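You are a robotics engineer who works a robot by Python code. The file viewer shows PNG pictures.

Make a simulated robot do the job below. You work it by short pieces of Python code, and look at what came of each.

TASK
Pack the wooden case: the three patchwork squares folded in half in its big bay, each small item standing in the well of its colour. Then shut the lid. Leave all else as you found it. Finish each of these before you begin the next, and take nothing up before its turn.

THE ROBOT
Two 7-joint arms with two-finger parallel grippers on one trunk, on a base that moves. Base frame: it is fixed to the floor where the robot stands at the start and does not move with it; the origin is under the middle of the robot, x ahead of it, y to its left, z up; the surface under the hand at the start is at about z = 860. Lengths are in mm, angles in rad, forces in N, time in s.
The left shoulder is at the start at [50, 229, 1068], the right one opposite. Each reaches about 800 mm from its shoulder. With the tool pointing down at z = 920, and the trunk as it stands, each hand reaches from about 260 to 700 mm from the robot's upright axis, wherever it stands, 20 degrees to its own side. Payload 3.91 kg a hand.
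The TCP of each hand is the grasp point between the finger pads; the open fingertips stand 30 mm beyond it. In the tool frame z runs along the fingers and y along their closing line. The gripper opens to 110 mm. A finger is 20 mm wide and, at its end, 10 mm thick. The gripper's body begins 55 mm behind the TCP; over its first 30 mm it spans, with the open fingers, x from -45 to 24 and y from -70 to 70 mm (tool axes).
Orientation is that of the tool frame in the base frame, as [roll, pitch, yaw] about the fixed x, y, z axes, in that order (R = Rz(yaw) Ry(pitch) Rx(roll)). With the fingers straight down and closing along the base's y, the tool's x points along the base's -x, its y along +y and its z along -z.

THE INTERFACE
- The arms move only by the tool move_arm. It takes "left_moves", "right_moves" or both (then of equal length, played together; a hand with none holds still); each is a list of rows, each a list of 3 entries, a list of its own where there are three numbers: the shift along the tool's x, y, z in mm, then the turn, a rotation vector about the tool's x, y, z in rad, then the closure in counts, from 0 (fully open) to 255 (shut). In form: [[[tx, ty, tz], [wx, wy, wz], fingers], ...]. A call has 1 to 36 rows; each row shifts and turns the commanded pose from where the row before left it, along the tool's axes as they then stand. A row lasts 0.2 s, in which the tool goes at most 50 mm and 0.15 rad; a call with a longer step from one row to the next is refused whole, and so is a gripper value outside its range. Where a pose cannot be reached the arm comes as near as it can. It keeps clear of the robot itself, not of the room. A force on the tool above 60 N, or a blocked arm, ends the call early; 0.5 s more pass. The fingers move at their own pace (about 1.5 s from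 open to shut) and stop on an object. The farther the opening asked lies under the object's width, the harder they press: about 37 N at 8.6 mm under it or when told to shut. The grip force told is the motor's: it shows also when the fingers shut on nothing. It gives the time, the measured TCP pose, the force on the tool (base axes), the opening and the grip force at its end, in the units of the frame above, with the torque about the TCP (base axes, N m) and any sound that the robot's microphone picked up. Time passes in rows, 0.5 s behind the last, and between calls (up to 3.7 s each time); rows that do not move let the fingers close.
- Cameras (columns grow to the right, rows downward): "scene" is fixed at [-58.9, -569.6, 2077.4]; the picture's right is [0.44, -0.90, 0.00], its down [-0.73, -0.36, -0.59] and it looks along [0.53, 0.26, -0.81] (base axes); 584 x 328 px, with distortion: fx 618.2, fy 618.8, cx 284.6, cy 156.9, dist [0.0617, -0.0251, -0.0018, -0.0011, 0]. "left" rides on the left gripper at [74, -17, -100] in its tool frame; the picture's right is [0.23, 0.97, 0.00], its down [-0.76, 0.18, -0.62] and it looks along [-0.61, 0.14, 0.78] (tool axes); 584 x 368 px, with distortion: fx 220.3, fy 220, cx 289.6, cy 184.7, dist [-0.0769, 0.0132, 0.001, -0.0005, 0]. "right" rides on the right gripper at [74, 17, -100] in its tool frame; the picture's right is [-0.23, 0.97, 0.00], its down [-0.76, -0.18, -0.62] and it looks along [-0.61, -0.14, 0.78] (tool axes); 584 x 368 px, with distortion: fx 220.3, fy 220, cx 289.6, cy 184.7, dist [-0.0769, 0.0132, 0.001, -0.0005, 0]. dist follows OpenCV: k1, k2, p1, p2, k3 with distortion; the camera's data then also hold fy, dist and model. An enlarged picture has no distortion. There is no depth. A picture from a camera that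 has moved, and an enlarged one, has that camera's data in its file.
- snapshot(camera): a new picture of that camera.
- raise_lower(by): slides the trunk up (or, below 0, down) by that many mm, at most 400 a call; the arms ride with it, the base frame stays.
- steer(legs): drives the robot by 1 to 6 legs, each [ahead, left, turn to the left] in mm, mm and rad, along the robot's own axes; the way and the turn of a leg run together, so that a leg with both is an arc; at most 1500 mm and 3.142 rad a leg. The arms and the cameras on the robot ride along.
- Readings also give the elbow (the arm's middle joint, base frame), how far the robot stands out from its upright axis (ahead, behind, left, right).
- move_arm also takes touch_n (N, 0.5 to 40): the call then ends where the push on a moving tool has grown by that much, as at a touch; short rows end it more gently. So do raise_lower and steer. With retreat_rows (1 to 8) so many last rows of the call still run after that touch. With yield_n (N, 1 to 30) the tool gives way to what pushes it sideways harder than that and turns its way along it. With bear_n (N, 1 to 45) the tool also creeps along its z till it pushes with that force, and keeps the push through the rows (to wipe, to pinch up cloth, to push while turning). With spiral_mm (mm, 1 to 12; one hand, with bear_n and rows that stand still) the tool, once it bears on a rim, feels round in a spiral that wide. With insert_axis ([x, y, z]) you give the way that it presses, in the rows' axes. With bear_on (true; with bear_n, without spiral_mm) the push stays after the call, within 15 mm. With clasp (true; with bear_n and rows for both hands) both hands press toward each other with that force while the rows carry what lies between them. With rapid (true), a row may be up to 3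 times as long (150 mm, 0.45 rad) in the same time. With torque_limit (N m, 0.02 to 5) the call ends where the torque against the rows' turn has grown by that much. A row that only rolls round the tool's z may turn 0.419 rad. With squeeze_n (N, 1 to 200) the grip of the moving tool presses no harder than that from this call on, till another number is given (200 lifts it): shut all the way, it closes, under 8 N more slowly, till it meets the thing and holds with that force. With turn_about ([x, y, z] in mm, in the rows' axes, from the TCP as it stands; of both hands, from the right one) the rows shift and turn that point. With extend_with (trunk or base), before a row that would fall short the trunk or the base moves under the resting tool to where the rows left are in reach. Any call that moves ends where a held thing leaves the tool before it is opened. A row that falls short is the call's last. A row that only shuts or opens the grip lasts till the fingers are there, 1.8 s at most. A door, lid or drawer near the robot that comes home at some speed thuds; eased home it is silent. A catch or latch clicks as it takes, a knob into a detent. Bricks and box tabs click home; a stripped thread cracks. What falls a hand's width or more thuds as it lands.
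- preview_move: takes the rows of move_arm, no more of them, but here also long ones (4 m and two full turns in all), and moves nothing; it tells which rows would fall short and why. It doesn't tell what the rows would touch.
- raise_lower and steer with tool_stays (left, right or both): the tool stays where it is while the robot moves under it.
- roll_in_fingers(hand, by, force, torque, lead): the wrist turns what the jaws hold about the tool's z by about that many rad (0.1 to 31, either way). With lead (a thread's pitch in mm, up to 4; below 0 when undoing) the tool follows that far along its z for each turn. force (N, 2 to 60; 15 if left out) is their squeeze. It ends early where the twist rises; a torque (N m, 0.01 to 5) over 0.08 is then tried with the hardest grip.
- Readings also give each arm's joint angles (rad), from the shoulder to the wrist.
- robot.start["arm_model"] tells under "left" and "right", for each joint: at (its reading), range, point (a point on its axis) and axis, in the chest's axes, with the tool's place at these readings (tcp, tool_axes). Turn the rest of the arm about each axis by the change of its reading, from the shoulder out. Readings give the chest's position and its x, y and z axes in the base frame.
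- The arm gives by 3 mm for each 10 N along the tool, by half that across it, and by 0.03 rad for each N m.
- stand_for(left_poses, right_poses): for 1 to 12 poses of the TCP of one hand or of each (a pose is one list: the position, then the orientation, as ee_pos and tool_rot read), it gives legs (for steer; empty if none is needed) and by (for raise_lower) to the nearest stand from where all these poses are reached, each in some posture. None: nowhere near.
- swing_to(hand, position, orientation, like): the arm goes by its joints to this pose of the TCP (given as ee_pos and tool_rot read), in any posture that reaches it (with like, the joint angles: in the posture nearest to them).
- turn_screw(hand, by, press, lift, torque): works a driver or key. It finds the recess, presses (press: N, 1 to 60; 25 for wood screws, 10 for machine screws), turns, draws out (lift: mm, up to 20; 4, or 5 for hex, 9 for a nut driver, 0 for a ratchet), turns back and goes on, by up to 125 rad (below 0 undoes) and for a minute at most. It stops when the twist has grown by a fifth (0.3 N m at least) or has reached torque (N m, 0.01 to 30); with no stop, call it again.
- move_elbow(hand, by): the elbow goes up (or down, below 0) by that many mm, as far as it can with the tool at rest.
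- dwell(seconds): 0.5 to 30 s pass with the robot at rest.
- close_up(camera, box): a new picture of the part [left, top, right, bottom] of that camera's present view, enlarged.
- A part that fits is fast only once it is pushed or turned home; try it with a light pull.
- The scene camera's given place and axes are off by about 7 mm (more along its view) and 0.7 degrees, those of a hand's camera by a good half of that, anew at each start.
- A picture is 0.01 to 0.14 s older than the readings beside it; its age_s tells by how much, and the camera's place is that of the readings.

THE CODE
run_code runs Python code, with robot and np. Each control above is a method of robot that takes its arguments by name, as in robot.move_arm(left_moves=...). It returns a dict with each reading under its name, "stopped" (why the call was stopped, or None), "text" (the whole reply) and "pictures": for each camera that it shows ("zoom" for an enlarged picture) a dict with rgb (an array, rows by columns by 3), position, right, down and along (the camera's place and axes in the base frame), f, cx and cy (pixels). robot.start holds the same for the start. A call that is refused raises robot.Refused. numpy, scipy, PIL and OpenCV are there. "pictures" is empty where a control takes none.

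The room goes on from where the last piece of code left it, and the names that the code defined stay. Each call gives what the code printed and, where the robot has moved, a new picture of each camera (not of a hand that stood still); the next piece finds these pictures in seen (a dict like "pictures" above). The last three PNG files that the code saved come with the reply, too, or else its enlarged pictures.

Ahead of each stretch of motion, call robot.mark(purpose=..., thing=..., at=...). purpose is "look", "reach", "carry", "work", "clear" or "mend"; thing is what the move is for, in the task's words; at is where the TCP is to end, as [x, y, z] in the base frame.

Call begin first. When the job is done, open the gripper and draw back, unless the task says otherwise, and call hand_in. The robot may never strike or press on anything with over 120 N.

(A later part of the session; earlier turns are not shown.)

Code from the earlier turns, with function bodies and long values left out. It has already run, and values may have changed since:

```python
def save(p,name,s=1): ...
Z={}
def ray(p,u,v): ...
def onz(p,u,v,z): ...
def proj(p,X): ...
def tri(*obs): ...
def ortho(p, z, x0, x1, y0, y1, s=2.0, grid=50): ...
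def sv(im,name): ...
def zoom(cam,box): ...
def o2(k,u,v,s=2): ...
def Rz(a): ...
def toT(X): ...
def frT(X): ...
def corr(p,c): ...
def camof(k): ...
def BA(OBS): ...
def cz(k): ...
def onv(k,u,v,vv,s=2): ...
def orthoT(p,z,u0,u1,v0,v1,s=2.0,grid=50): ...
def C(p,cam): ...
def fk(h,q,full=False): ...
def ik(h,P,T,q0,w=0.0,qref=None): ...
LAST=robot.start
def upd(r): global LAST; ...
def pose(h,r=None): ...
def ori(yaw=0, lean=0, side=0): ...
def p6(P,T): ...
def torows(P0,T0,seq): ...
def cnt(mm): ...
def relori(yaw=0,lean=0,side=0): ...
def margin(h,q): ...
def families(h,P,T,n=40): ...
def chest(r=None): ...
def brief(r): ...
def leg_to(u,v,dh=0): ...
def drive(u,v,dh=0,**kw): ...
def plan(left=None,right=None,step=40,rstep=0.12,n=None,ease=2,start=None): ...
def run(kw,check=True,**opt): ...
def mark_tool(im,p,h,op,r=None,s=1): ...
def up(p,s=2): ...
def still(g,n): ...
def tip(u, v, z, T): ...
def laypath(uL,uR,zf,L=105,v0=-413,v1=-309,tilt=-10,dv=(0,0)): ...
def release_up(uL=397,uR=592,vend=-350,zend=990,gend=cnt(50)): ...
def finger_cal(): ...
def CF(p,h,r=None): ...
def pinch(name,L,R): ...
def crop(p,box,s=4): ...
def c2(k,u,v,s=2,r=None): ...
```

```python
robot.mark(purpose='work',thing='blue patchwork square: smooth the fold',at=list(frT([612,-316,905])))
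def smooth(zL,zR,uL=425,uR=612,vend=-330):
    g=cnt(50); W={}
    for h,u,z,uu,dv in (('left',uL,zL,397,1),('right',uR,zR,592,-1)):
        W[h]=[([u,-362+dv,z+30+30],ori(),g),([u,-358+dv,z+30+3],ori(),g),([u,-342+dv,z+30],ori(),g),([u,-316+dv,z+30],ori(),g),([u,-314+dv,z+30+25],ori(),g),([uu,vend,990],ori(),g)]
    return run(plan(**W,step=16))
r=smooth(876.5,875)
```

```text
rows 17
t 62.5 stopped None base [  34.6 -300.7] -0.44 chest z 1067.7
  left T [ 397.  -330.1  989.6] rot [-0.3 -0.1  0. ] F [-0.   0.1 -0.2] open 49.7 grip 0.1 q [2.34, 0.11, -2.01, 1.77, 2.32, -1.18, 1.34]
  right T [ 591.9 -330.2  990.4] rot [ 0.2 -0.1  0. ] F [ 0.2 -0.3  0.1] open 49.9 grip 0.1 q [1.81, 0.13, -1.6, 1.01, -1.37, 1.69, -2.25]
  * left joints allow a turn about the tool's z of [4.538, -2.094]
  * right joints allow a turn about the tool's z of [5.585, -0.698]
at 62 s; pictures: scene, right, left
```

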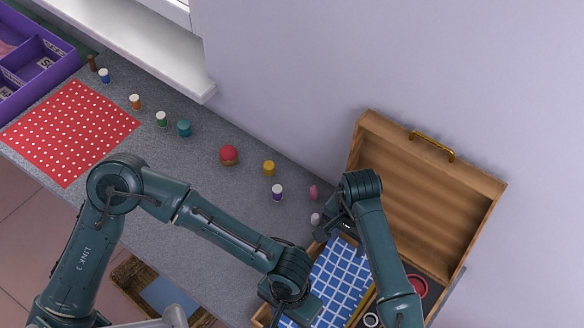

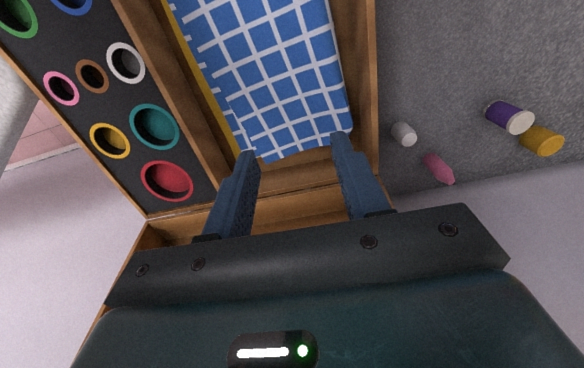

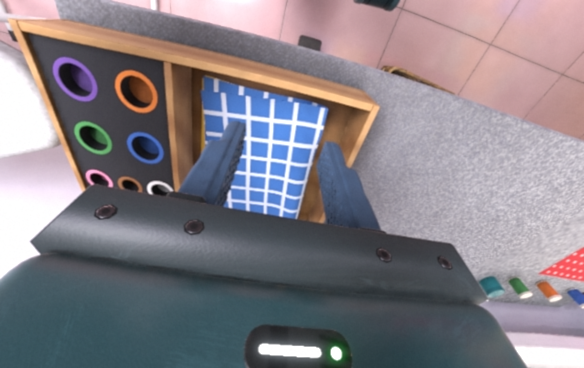

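```python
Z['r34']=zoom('right',[160,0,400,190]); Z['l34']=zoom('left',[190,55,400,225]); Z['s24']=zoom('scene',[265,225,405,328])
sv(np.hstack([Z['r34']['rgb'],Z['l34']['rgb']]),'f.png'); save(Z['s24'],'s24.png',2)
```

```text
at 62 s; pictures: f.png, s24.png
```

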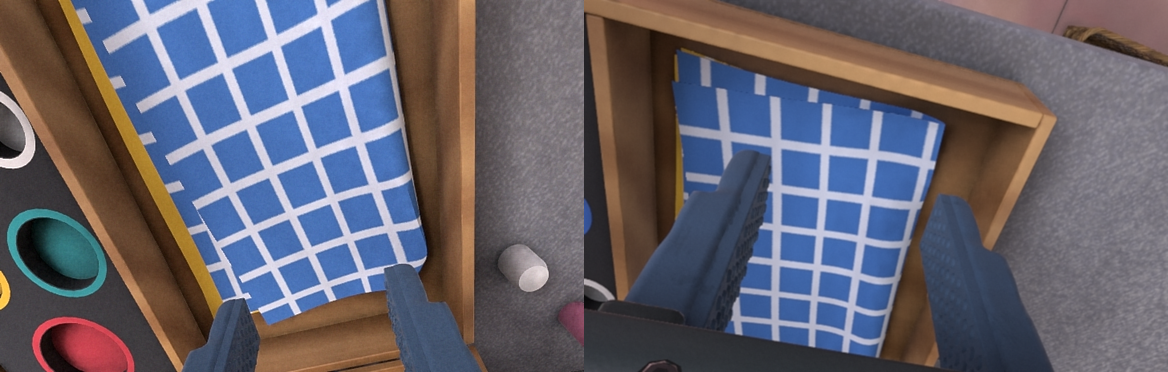

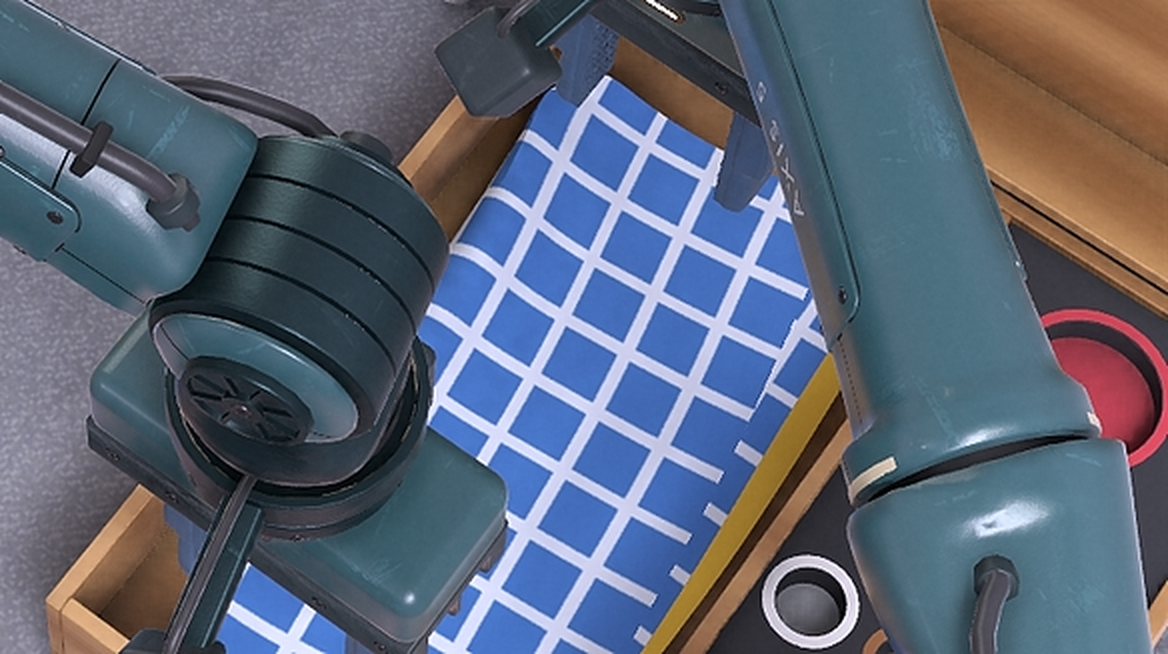

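```python
Z['r35']=zoom('right',[150,0,370,180]); Z['l35']=zoom('left',[190,65,350,160])
a=orthoT(CF(Z['r35'],'right'),871,500,680,-440,-250,s=5,grid=25); b=orthoT(CF(Z['l35'],'left'),872,360,470,-440,-250,s=5,grid=25)
sv(np.vstack([a,b]),'o.png')
sv(orthoT(cz('s24'),874,360,680,-440,-250,s=4,grid=25),'os.png')
```

```text
at 62 s; pictures: o.png, os.png
```

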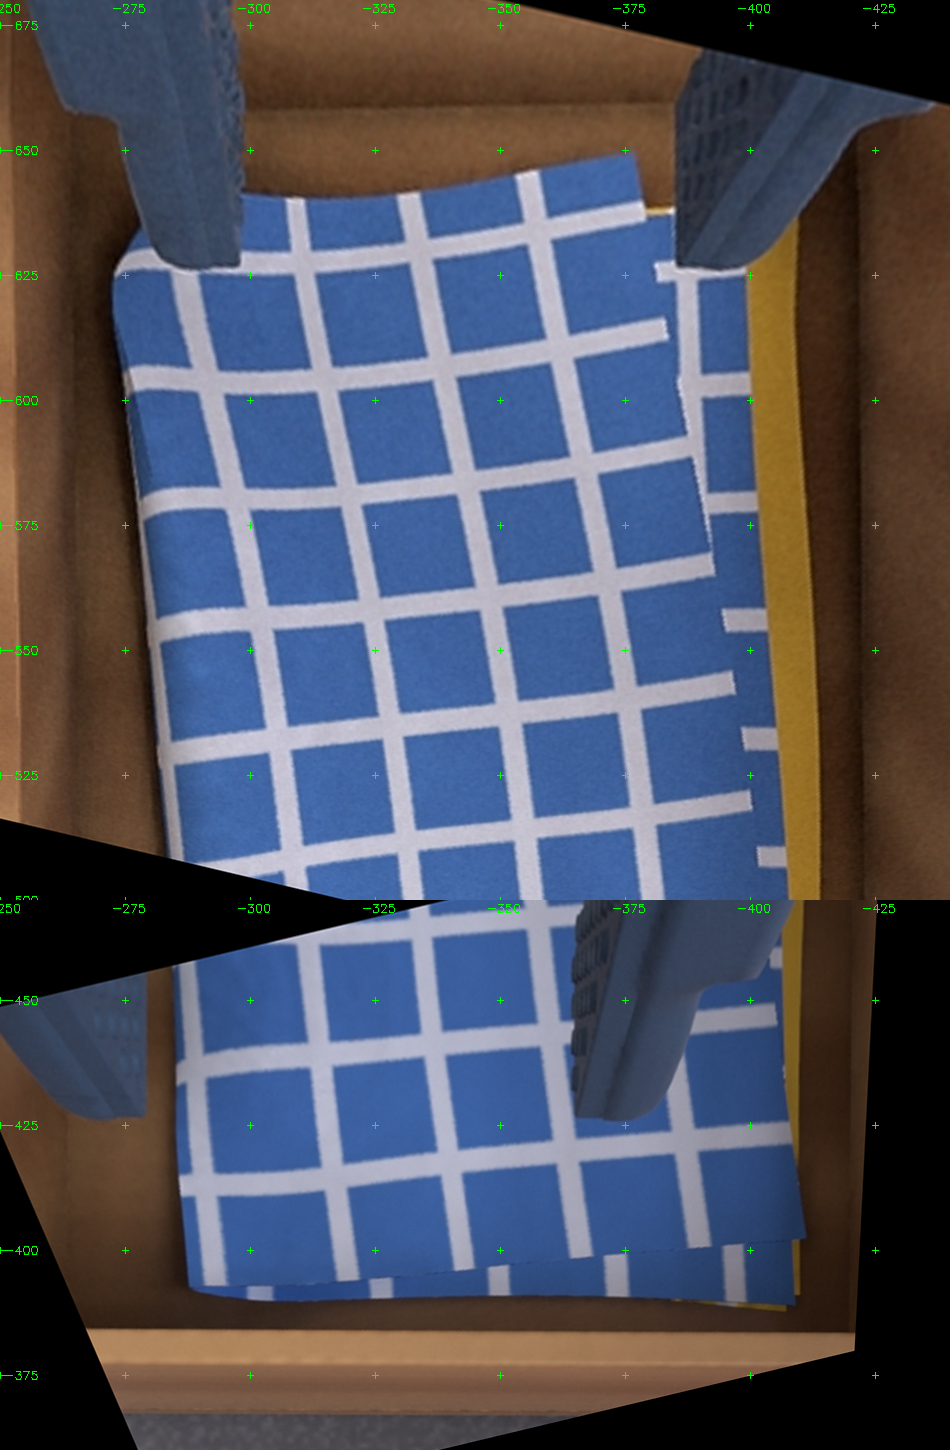

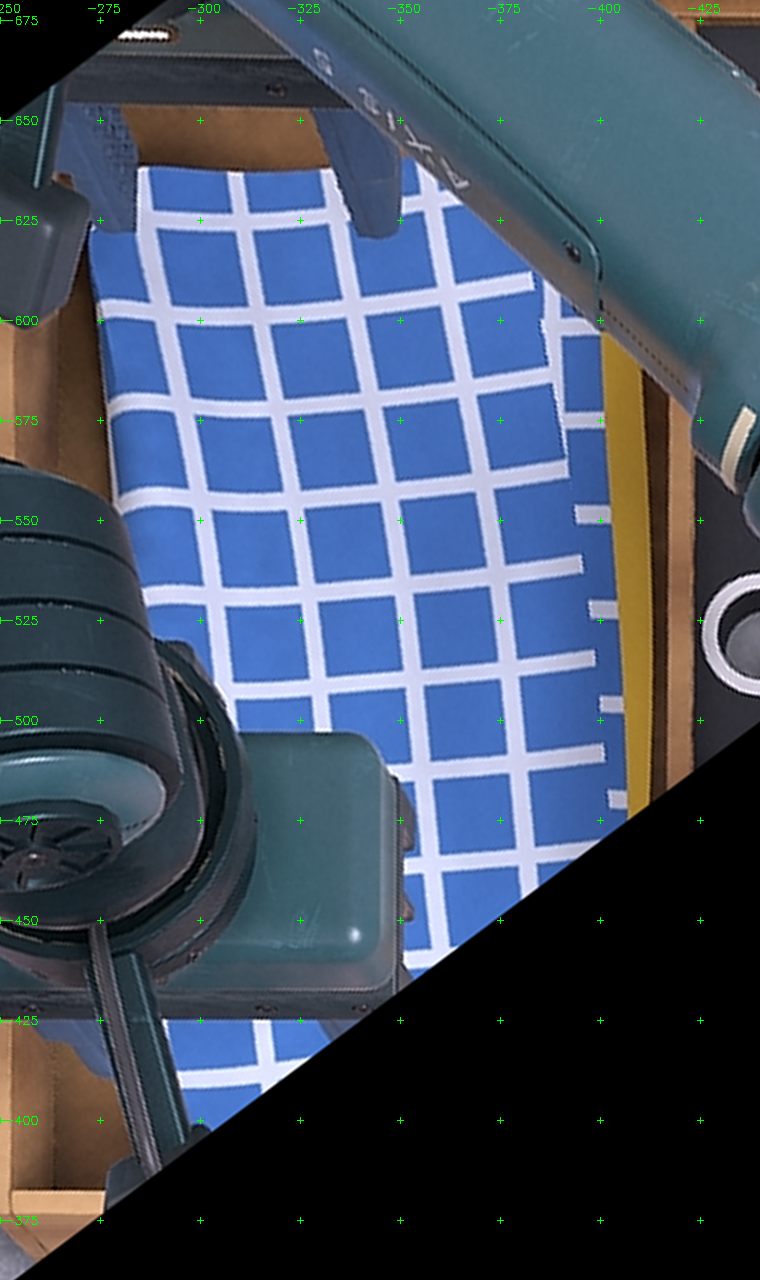

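```python
robot.mark(purpose='mend',thing='blue patchwork square: slide the upper layer back onto the lower',at=list(frT([600,-364,904])))
g=cnt(50)
r=run(plan(right=[([605,-343,935],ori(),g),([605,-343,912],ori(),g)],step=22))
r=run(dict(right_moves=[[[0,0,1.5],[0,0,0],int(g)] for _ in range(9)]),check=False,touch_n=0.8)
```

```text
rows 6
t 64.1 stopped None base [  34.6 -300.7] -0.44 chest z 1067.9
  left T [ 397.2 -329.8  989.6] rot [-0.3 -0.1  0. ] F [0. 0. 0.] open 49.7 grip 0.1 q [2.34, 0.11, -2.01, 1.77, 2.32, -1.18, 1.34]
  right T [ 605.  -343.5  911.1] rot [-0.   0.3  0.2] F [-0.1 -0.2  0.1] open 49.9 grip 0.0 q [1.69, 0.15, -1.68, 1.02, -1.42, 1.56, -2.29]
  * right joints allow a turn about the tool's z of [5.411, -0.698]
rows 9
t 66.6 stopped stopped in row 9 (right hand): the force on the tool changed by as much as was asked; the commanded pose now lies on the row's line, as far along as the tool got base [  34.6 -300.7] -0.44 chest z 1067.9
  left T [ 397.1 -329.8  989.6] rot [-0.3 -0.1  0. ] F [-0.1 -0.1 -0.2] open 49.7 grip 0.1 q [2.34, 0.11, -2.01, 1.77, 2.32, -1.18, 1.34]
  right T [ 604.9 -343.3  899.5] rot [-0.1  0.3  0.2] F [0.1 0.2 0.7] open 49.9 grip 0.1 q [1.67, 0.15, -1.69, 1.03, -1.43, 1.54, -2.28]
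  * right joints allow a turn about the tool's z of [5.411, -0.698]
  * stopped in row 9 (right hand) the force on the tool changed by as much as was asked; the commanded pose now lies on the row's line, as far along as the tool got
at 67 s; pictures: scene, right
```

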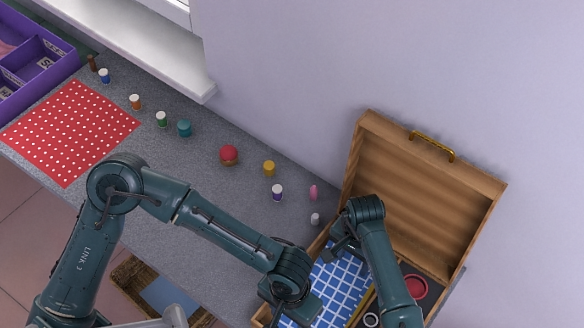

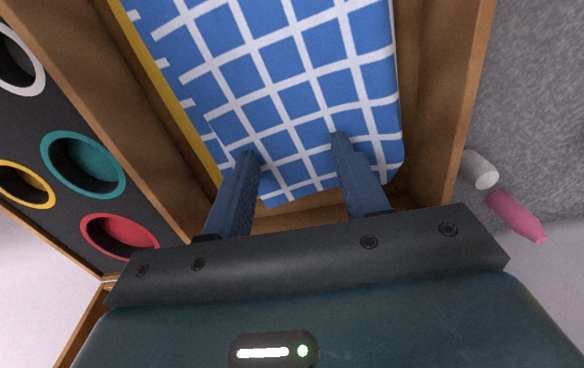

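```python
r=run(plan(right=[([601.5,-357,899.2],ori(yaw=-3.6),g)],n=5,ease=1))
Z['r36']=zoom('right',[100,0,420,215]); Z['l36']=zoom('left',[190,65,350,160])
a=orthoT(CF(Z['r36'],'right'),869,500,680,-440,-250,s=5,grid=25); b=orthoT(CF(Z['l36'],'left'),872,360,470,-440,-250,s=5,grid=25)
sv(np.vstack([a,b]),'o.png')
```

```text
rows 5
t 67.9 stopped None base [  34.6 -300.7] -0.44 chest z 1067.9
  left T [ 397.1 -329.9  989.6] rot [-0.3 -0.1  0. ] F [ 0.1  0.4 -0.1] open 49.7 grip 0.1 q [2.34, 0.11, -2.01, 1.77, 2.32, -1.18, 1.34]
  right T [ 601.8 -356.9  899.5] rot [ 0.2 -0.1 -3.6] F [ 0.  -0.2  0.5] open 49.9 grip 0.0 q [1.68, 0.21, -1.69, 1.09, -1.44, 1.53, -2.21]
  * right joints allow a turn about the tool's z of [5.236, -0.698]
at 68 s; pictures: scene, right, o.png
```

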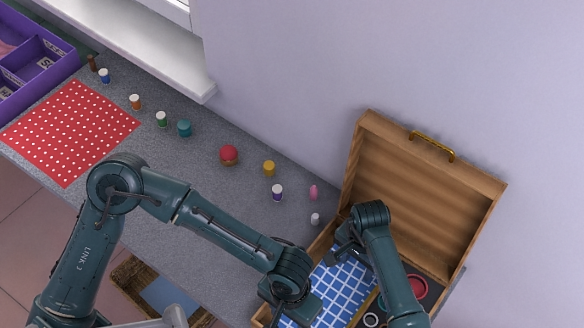

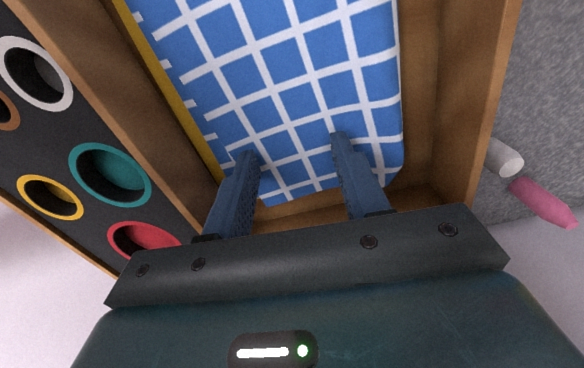

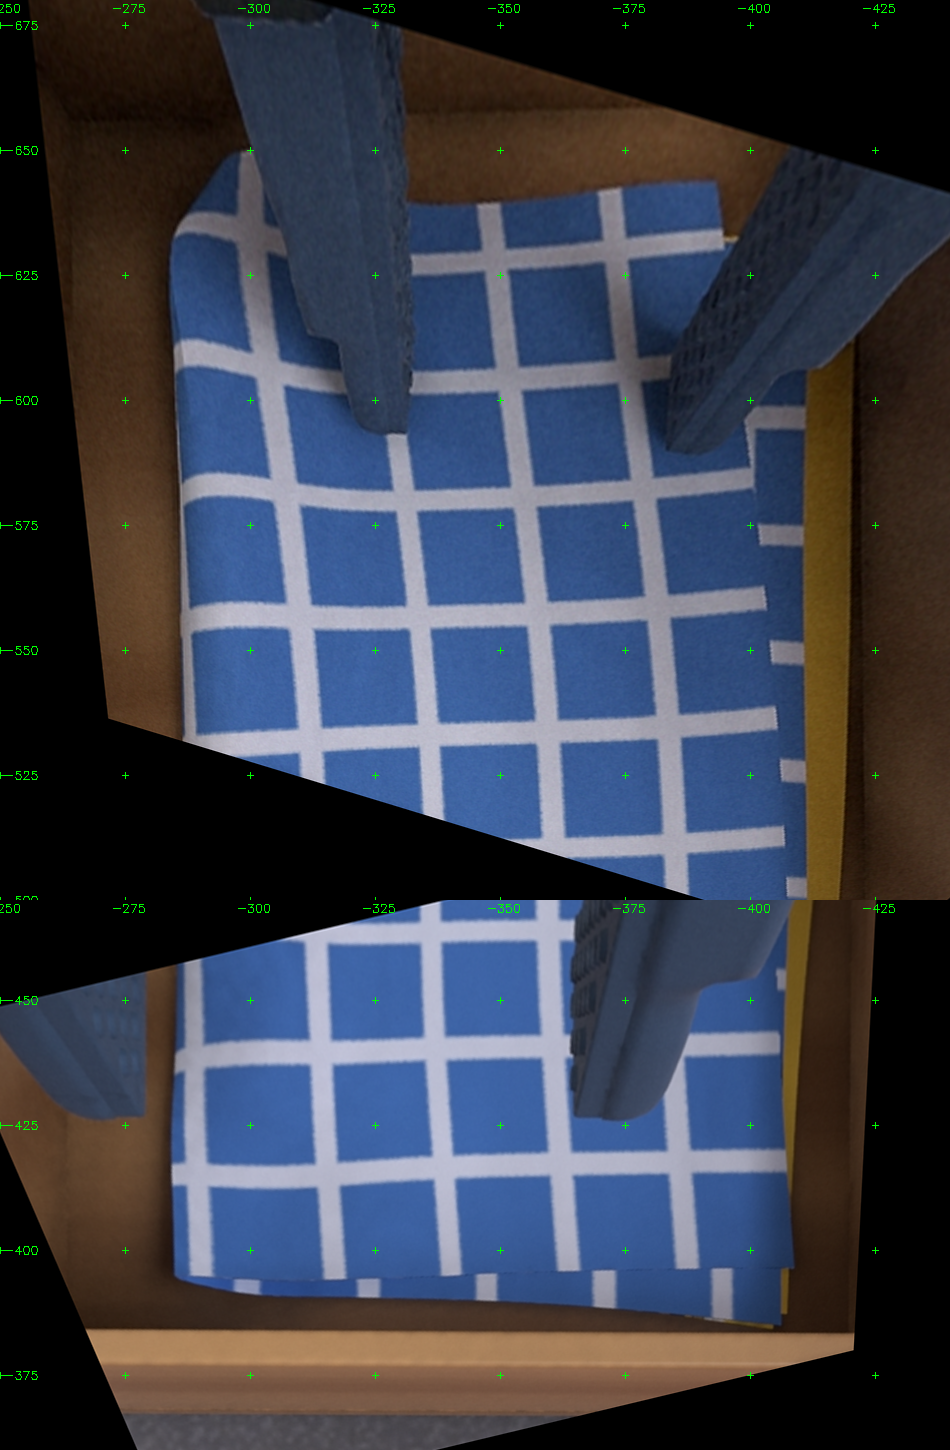

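```python
r=run(plan(right=[([598.5,-346,899.2],ori(yaw=-2.5),g)],n=4,ease=1))
r=run(plan(right=[([598.5,-346,914],ori(yaw=-2.5),g),([640,-378,913],ori(),255)],n=7,ease=1))
Z['r37']=zoom('right',[150,30,420,215]); Z['l37']=zoom('left',[190,65,350,160])
a=orthoT(CF(Z['r37'],'right'),868.5,560,680,-440,-250,s=5,grid=25); b=orthoT(CF(Z['l37'],'left'),872,360,470,-440,-250,s=5,grid=25)
sv(np.vstack([a,b]),'o.png')
```

```text
rows 4
t 69.1 stopped None base [  34.6 -300.7] -0.44 chest z 1067.9
  left T [ 397.  -329.9  989.7] rot [-0.3 -0.1  0. ] F [-0.1  0.2  0. ] open 49.7 grip 0.0 q [2.34, 0.11, -2.01, 1.77, 2.32, -1.18, 1.34]
  right T [ 597.8 -346.2  899. ] rot [ 0.  -0.2 -2.5] F [ 0.2 -0.2  1.4] open 49.9 grip 0.1 q [1.68, 0.18, -1.69, 1.09, -1.44, 1.53, -2.2]
  * right joints allow a turn about the tool's z of [5.236, -0.698]
rows 7
t 70.8 stopped None base [  34.6 -300.7] -0.44 chest z 1067.9
  left T [ 397.2 -329.8  989.7] rot [-0.3 -0.1  0. ] F [-0.1 -0.1  0.2] open 49.7 grip 0.0 q [2.34, 0.11, -2.01, 1.77, 2.32, -1.18, 1.34]
  right T [ 640.  -377.6  913.1] rot [-0.2  0.4 -0.1] F [ 0.  -0.1  0. ] open 0.0 grip 29.0 q [1.68, 0.13, -1.68, 0.82, -1.43, 1.58, -2.46]
  * right joints allow a turn about the tool's z of [5.411, -0.524]
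at 71 s; pictures: scene, right, o.png
```

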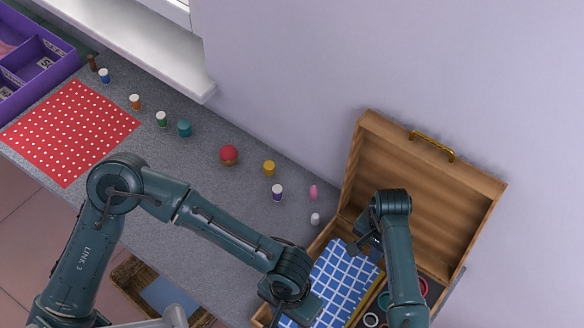

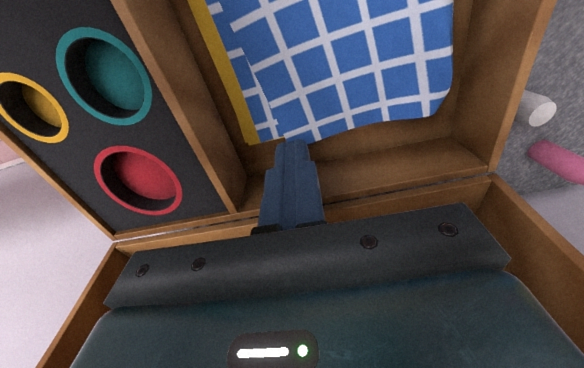

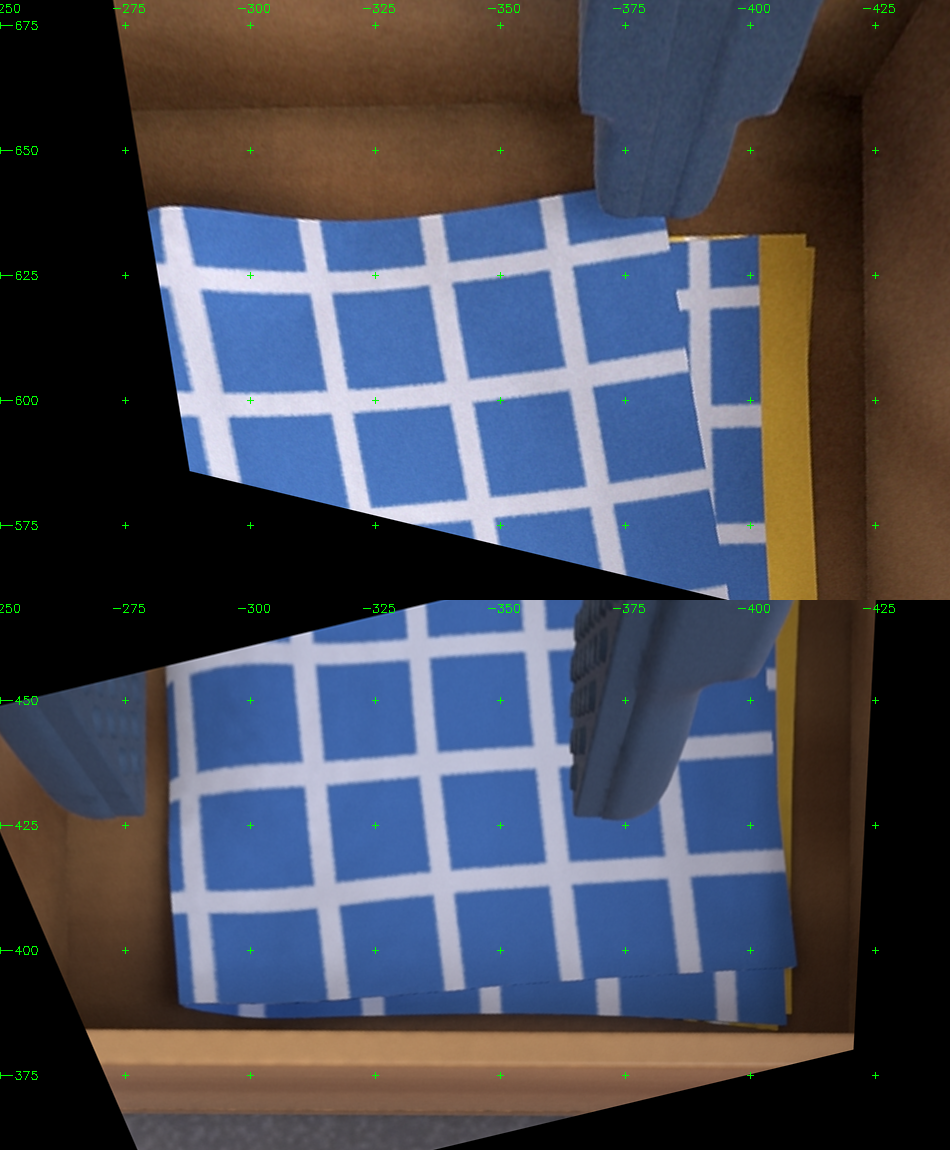

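```python
r=run(plan(right=[([646,-377,904],ori(),255)],n=2,ease=1))
r=run(dict(right_moves=[[[0,0,1.5],[0,0,0],255] for _ in range(7)]),check=False,touch_n=0.8)
if r['stopped']:
    p=toT(pose('right')[0])
    r=run(plan(right=[([645.5,-394,p[2]-0.2],ori(),255)],n=6,ease=1))
Z['r38']=zoom('right',[150,30,420,215]); Z['l38']=zoom('left',[190,65,350,160])
a=orthoT(CF(Z['r38'],'right'),868.5,560,680,-440,-250,s=5,grid=25); b=orthoT(CF(Z['l38'],'left'),872,360,470,-440,-250,s=5,grid=25)
sv(np.vstack([a,b]),'o.png')
```

```text
rows 2
t 71.5 stopped None base [  34.6 -300.7] -0.44 chest z 1067.9
  left T [ 397.2 -329.8  989.6] rot [-0.3 -0.1  0. ] F [-0.1 -0.   0. ] open 49.7 grip 0.1 q [2.34, 0.11, -2.01, 1.77, 2.32, -1.18, 1.34]
  right T [ 646.  -377.3  903.5] rot [-0.   0.  -0.1] F [ 0.  -0.1  0. ] open 0.0 grip 29.0 q [1.66, 0.12, -1.68, 0.78, -1.44, 1.56, -2.48]
  * right joints allow a turn about the tool's z of [5.411, -0.524]
rows 7
t 73.1 stopped stopped in row 5 (right hand): the force on the tool changed by as much as was asked; the commanded pose now lies on the row's line, as far along as the tool got base [  34.6 -300.7] -0.44 chest z 1067.9
  left T [ 397.1 -329.8  989.6] rot [-0.3 -0.1  0. ] F [-0.1  0.3  0. ] open 49.7 grip 0.1 q [2.34, 0.11, -2.01, 1.77, 2.32, -1.18, 1.34]
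  right T [ 645.8 -377.2  898.8] rot [-0.  -0.1 -0.1] F [-0.1  0.1  0.6] open 0.0 grip 29.2 q [1.65, 0.12, -1.68, 0.79, -1.44, 1.56, -2.48]
  * right joints allow a turn about the tool's z of [5.411, -0.524]
  * stopped in row 5 (right hand) the force on the tool changed by as much as was asked; the commanded pose now lies on the row's line, as far along as the tool got
rows 6
t 74.5 stopped None base [  34.6 -300.7] -0.44 chest z 1067.9
  left T [ 397.1 -329.8  989.6] rot [-0.3 -0.1  0. ] F [-0.1  0.1  0. ] open 49.7 grip 0.1 q [2.34, 0.11, -2.01, 1.77, 2.32, -1.18, 1.34]
  right T [ 645.7 -394.6  898.9] rot [-0.  -0.1 -0.1] F [0.  0.  0.1] open 0.0 grip 28.8 q [1.66, 0.17, -1.68, 0.83, -1.44, 1.55, -2.48]
  * right joints allow a turn about the tool's z of [5.585, -0.524]
at 75 s; pictures: scene, right, o.png
```

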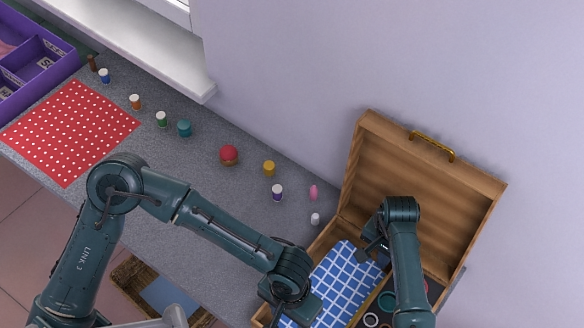

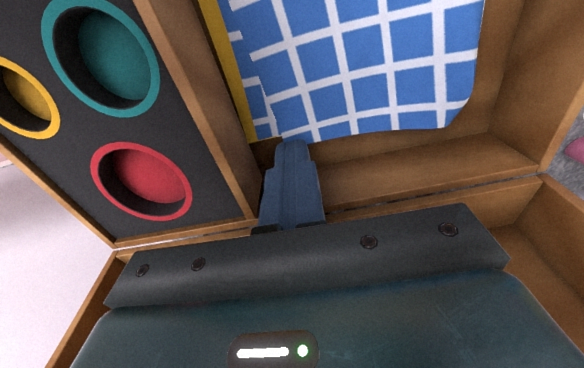

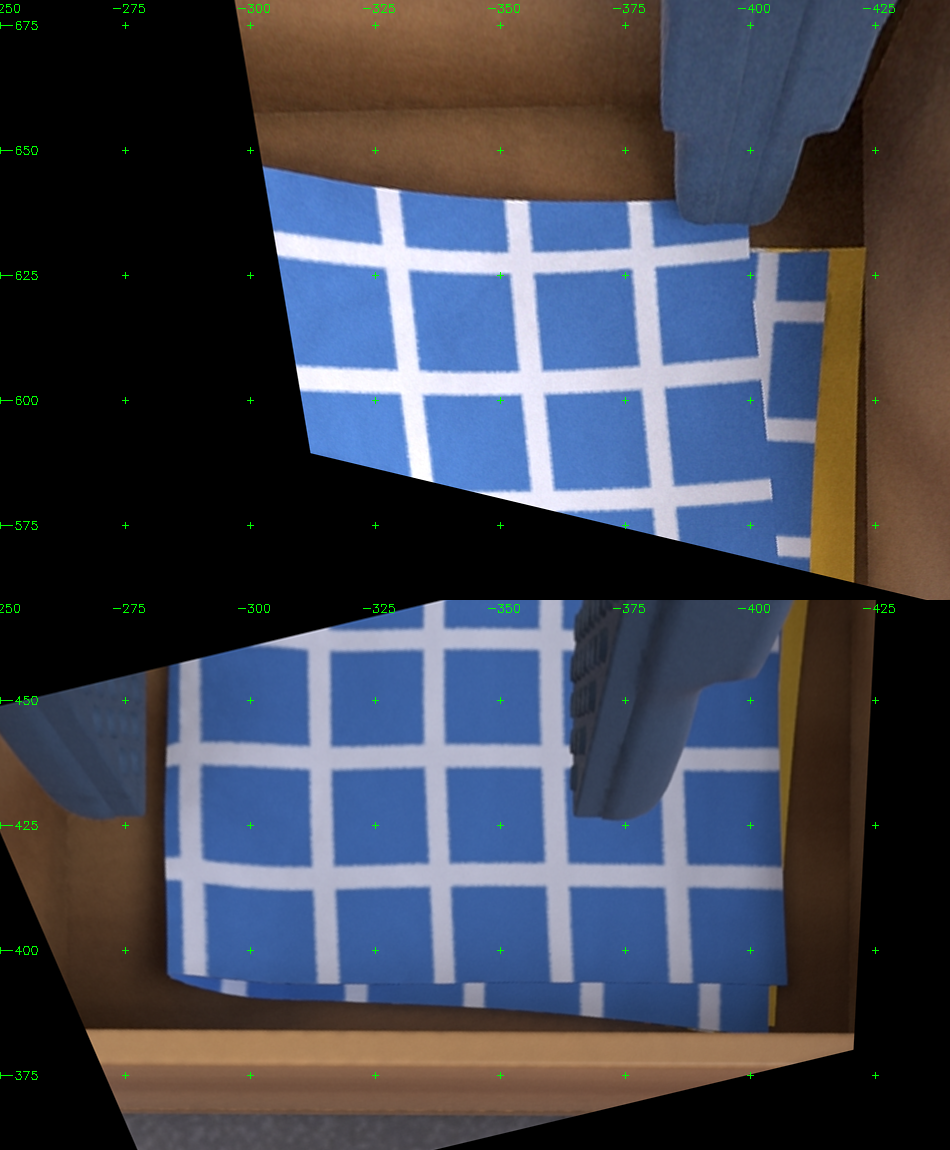

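```python
r=run(plan(right=[([644.5,-402.5,898.3],ori(),255)],n=4,ease=1))
Z['r39']=zoom('right',[150,0,480,215]); Z['l39']=zoom('left',[190,65,350,160])
a=orthoT(CF(Z['r39'],'right'),868.5,540,680,-440,-250,s=5,grid=25); b=orthoT(CF(Z['l39'],'left'),872,360,470,-440,-250,s=5,grid=25)
sv(np.vstack([a,b]),'o.png')
```

```text
rows 4
t 75.7 stopped None base [  34.6 -300.7] -0.44 chest z 1067.9
  left T [ 397.1 -329.7  989.7] rot [-0.3 -0.1  0. ] F [-0.2 -0.   0.1] open 49.7 grip 0.0 q [2.34, 0.11, -2.01, 1.77, 2.32, -1.18, 1.34]
  right T [ 644.5 -401.6  898.6] rot [ 0.1 -0.1 -0.1] F [0.3 0.4 1.9] open 0.0 grip 29.3 q [1.66, 0.19, -1.68, 0.86, -1.45, 1.55, -2.48]
  * right joints allow a turn about the tool's z of [5.585, -0.524]
at 76 s; pictures: scene, right, o.png
```

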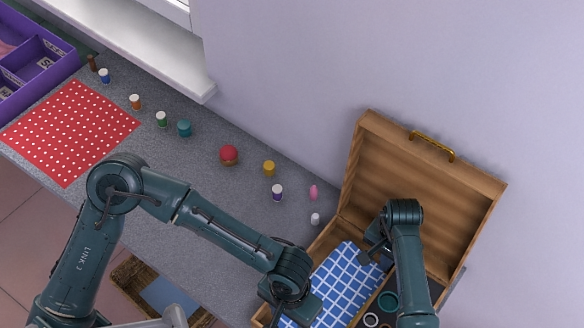

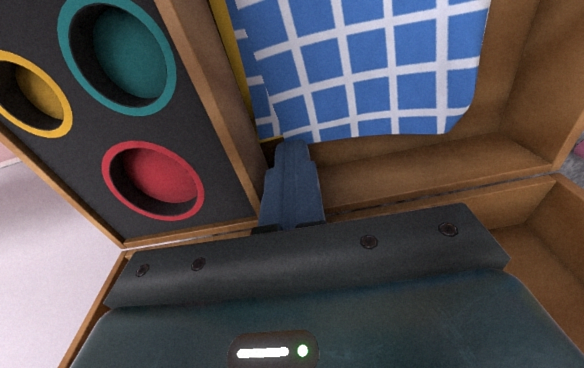

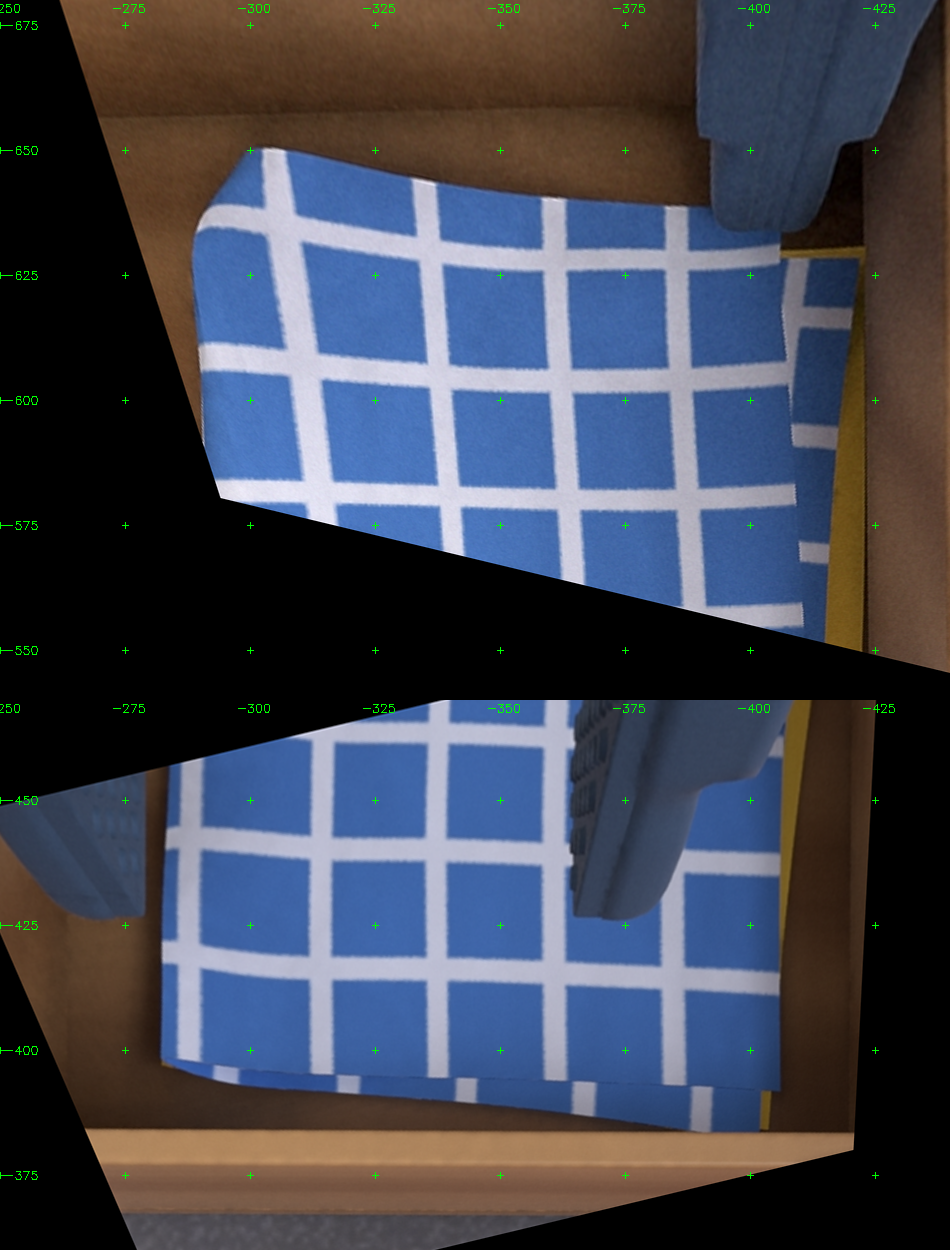

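```python
robot.mark(purpose='clear',thing='blue patchwork square',at=list(frT([592,-330,990])))
r=run(plan(right=[([643,-400,925],ori(),255),([615,-375,965],ori(),cnt(20)),([592,-330,990],ori(),cnt(50))],step=25))
Z['r40']=zoom('right',[150,0,370,180]); Z['s25']=zoom('scene',[265,225,405,328])
sv(orthoT(CF(Z['r40'],'right'),869,500,680,-440,-250,s=4,grid=25),'o.png'); save(Z['s25'],'s25.png',2)
```

```text
rows 8
t 77.7 stopped None base [  34.6 -300.7] -0.44 chest z 1067.9
  left T [ 397.2 -329.8  989.6] rot [-0.3 -0.1  0. ] F [0.2 0.2 0. ] open 49.7 grip 0.0 q [2.34, 0.11, -2.01, 1.77, 2.32, -1.18, 1.34]
  right T [ 591.8 -330.6  989.7] rot [0.1 0.2 0.1] F [ 0.  -0.1  0.6] open 50.2 grip 0.1 q [1.81, 0.13, -1.6, 1.01, -1.37, 1.69, -2.26]
  * right joints allow a turn about the tool's z of [5.585, -0.698]
at 78 s; pictures: scene, right, o.png, s25.png
```

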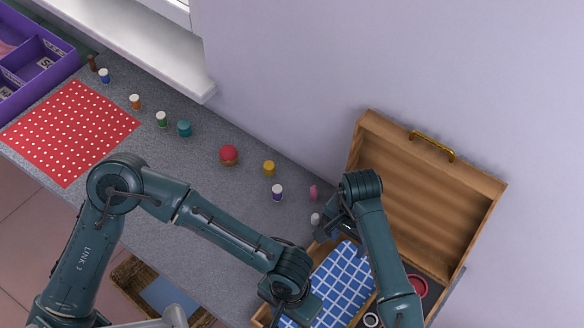

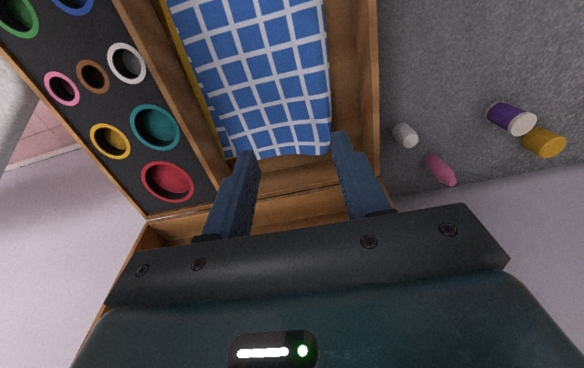

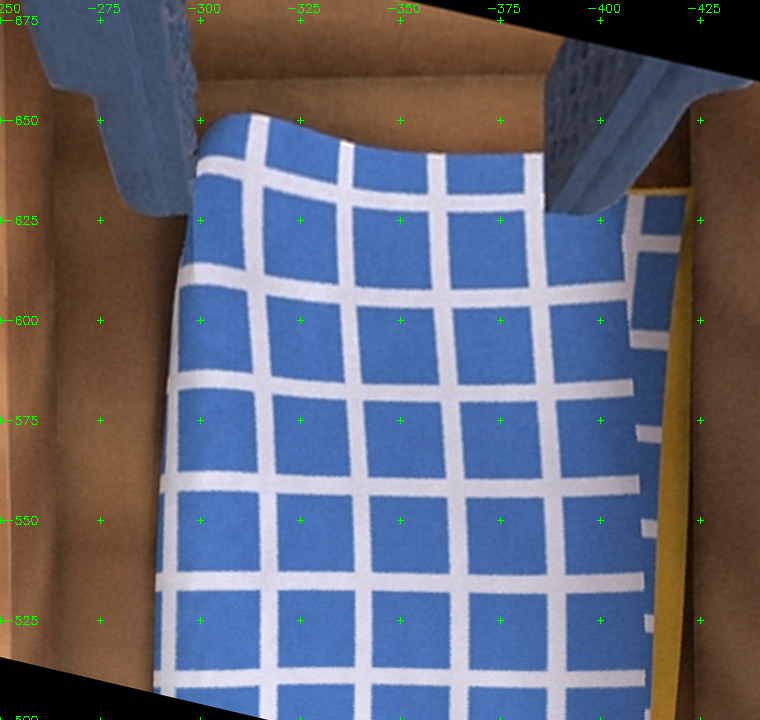

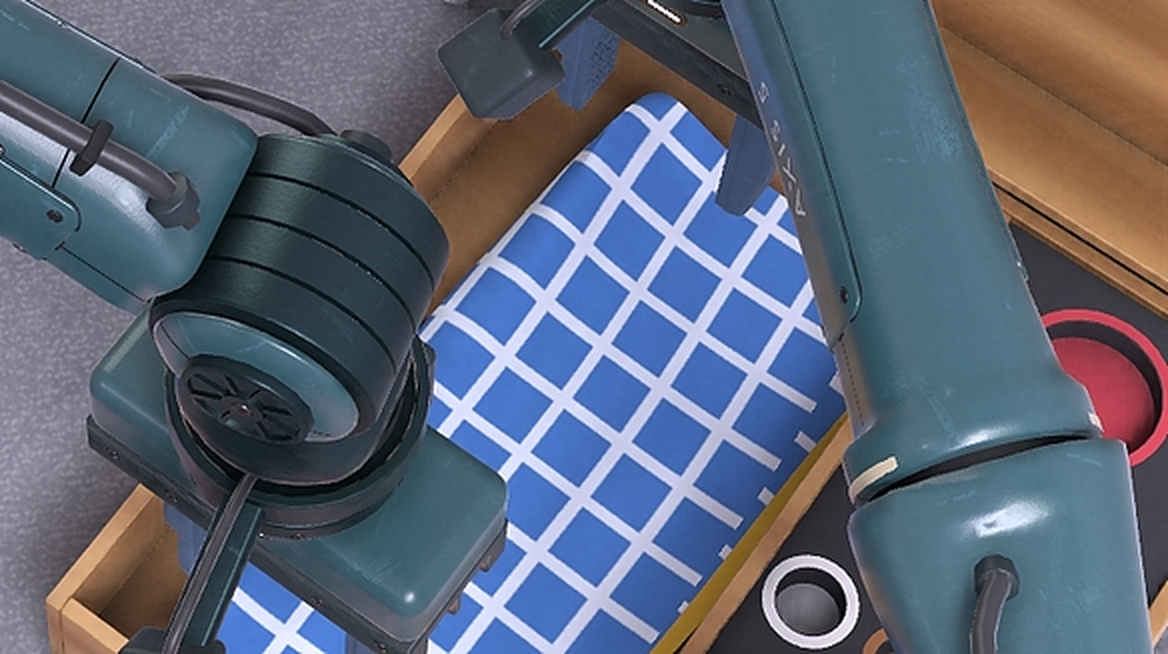

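```python
robot.mark(purpose='reach',thing='red patchwork square',at=list(frT([590,416,892])))
r=drive(30,430)
```

```text
t 84.7 stopped None base [ 26.1 449.8] 1.0 chest z 1067.9
  left T [386.7 424.  989.7] rot [-0.3 -0.1  1. ] F [-0.3  0.1  0. ] open 49.7 grip 0.0 q [2.34, 0.11, -2.01, 1.77, 2.32, -1.18, 1.34]
  right T [582.1 426.4 989.8] rot [0.2 0.2 1.1] F [-0.4 -0.1  0.2] open 50.2 grip 0.0 q [1.81, 0.13, -1.6, 1.01, -1.37, 1.69, -2.26]
at 85 s; pictures: scene, right, left
```

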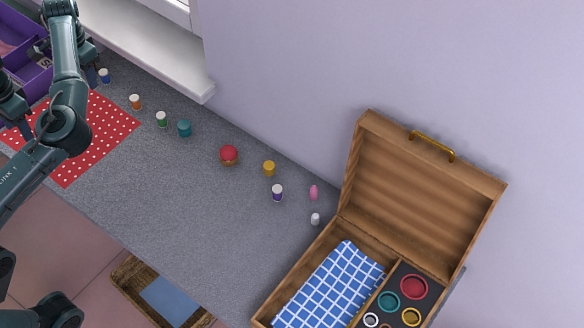

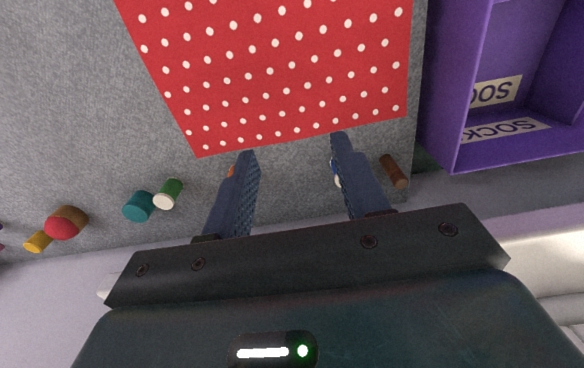

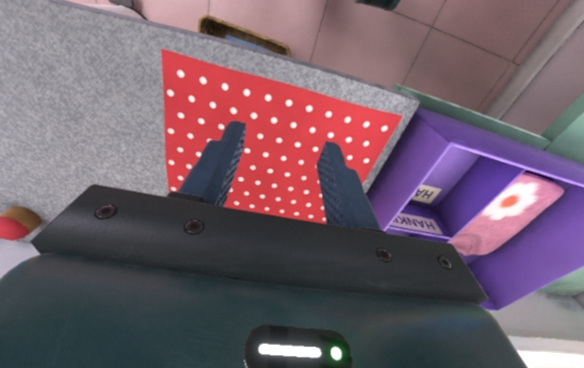

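```python
a=orthoT(CF(seen['right'],'right'),861,500,720,250,580,s=3,grid=25); b=orthoT(CF(seen['left'],'left'),862,330,500,250,580,s=3,grid=25)
sv(np.vstack([a,b]),'o.png')
Z['r41']=zoom('right',[330,90,500,200]); Z['r42']=zoom('right',[100,130,260,230]); L10=LAST; SE10=dict(seen)
sv(np.hstack([Z['r41']['rgb'],Z['r42']['rgb']]),'f.png')
```

```text
at 85 s; pictures: o.png, f.png
```

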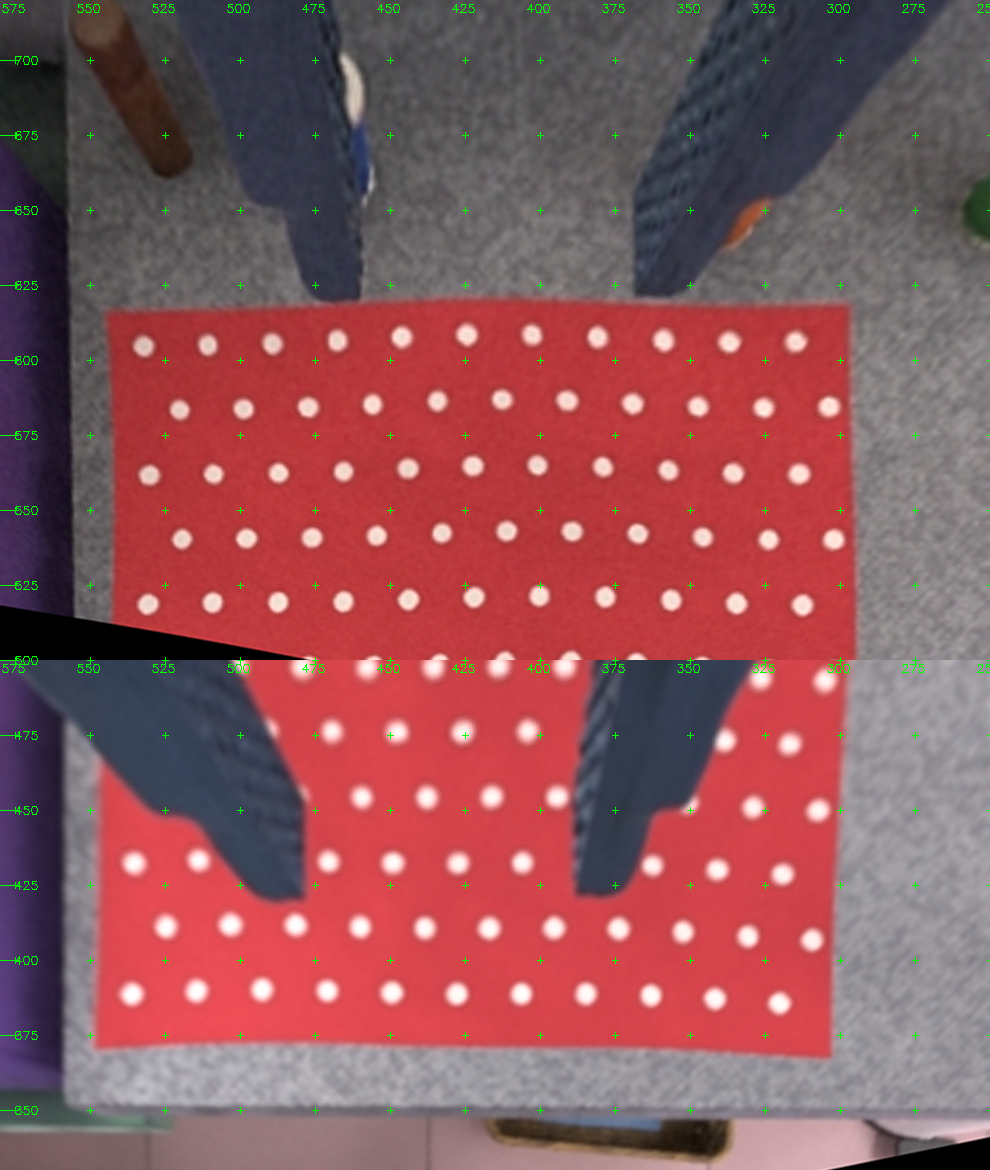

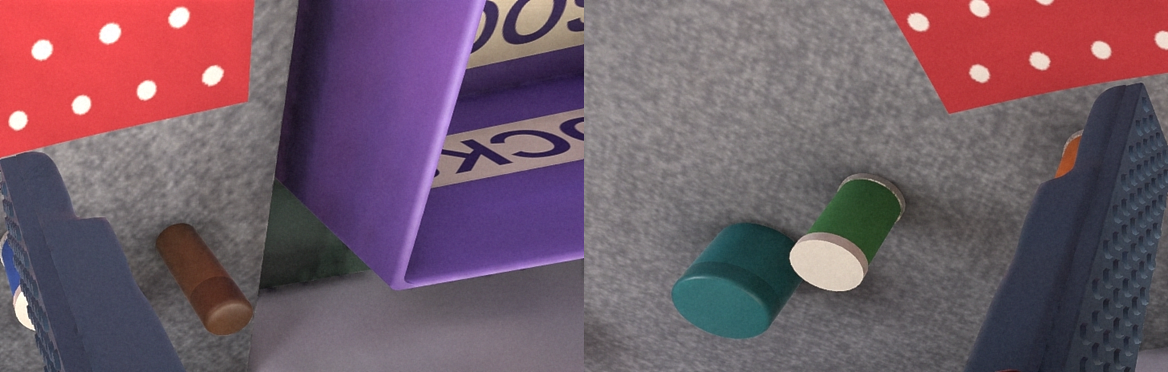

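```python
Z['s26']=zoom('scene',[240,200,460,328])
r=pinch('red patchwork square',(396,424),(592,421))
Z['r43']=zoom('right',[140,0,480,215]); Z['l43']=zoom('left',[100,50,460,230])
a=orthoT(CF(Z['r43'],'right'),860,500,680,260,580,s=3,grid=25); b=orthoT(CF(Z['l43'],'left'),862,330,480,260,580,s=3,grid=25)
sv(np.vstack([a,b]),'o.png'); save(Z['s26'],'s26.png',2)
```

```text
rows 6
t 86.3 stopped None base [ 26.1 450. ] 1.0 chest z 1067.8
  left T [396.1 424.2 895.9] rot [ 0.1  0.3 -0. ] F [-0.5  0.2  0.1] open 49.7 grip 0.0 q [2.19, 0.03, -2.14, 1.8, 2.17, -1.0, 1.38]
  right T [591.6 421.1 895. ] rot [-0.2 -0.1  0. ] F [-0.1 -0.   0.1] open 50.2 grip 0.1 q [1.66, 0.15, -1.67, 1.04, -1.46, 1.54, -2.24]
  * left joints allow a turn about the tool's z of [4.538, -2.094]
  * right joints allow a turn about the tool's z of [5.236, -0.698]
rows 4
t 87.4 stopped None base [ 26.1 450. ] 1.0 chest z 1068.1
  left T [396.1 423.9 891. ] rot [-0.1 -0.   0. ] F [0.3 1.6 7.1] open 49.7 grip 0.1 q [2.18, 0.03, -2.15, 1.8, 2.16, -0.98, 1.4]
  right T [591.7 421.2 889.7] rot [-0.3 -0.4 -0.1] F [ 0.2 -0.2  6.6] open 50.4 grip 0.4 q [1.65, 0.14, -1.68, 1.04, -1.46, 1.53, -2.24]
  * left_mean force [-0.16, 0.65, 2.45]
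  * right_mean force [-0.03, -0.18, 2.21]
  * left joints allow a turn about the tool's z of [4.538, -2.094]
  * right joints allow a turn about the tool's z of [5.236, -0.698]
rows 1
t 92.6 stopped None base [ 26.1 450. ] 1.0 chest z 1067.8
  left T [396.1 424.  891. ] rot [-0.1 -0.1  0. ] F [-0.2  1.4  6.7] open 1.8 grip 36.6 q [2.18, 0.03, -2.14, 1.8, 2.15, -0.98, 1.4]
  right T [591.9 420.4 889.6] rot [-0.2 -0.3 -0.1] F [ 0.7 -1.8  5.3] open 0.7 grip 1.8 q [1.65, 0.15, -1.67, 1.04, -1.46, 1.53, -2.24]
  * left joints allow a turn about the tool's z of [4.538, -2.094]
  * right joints allow a turn about the tool's z of [5.236, -0.698]
at 93 s; pictures: scene, right, left, o.png, s26.png
```

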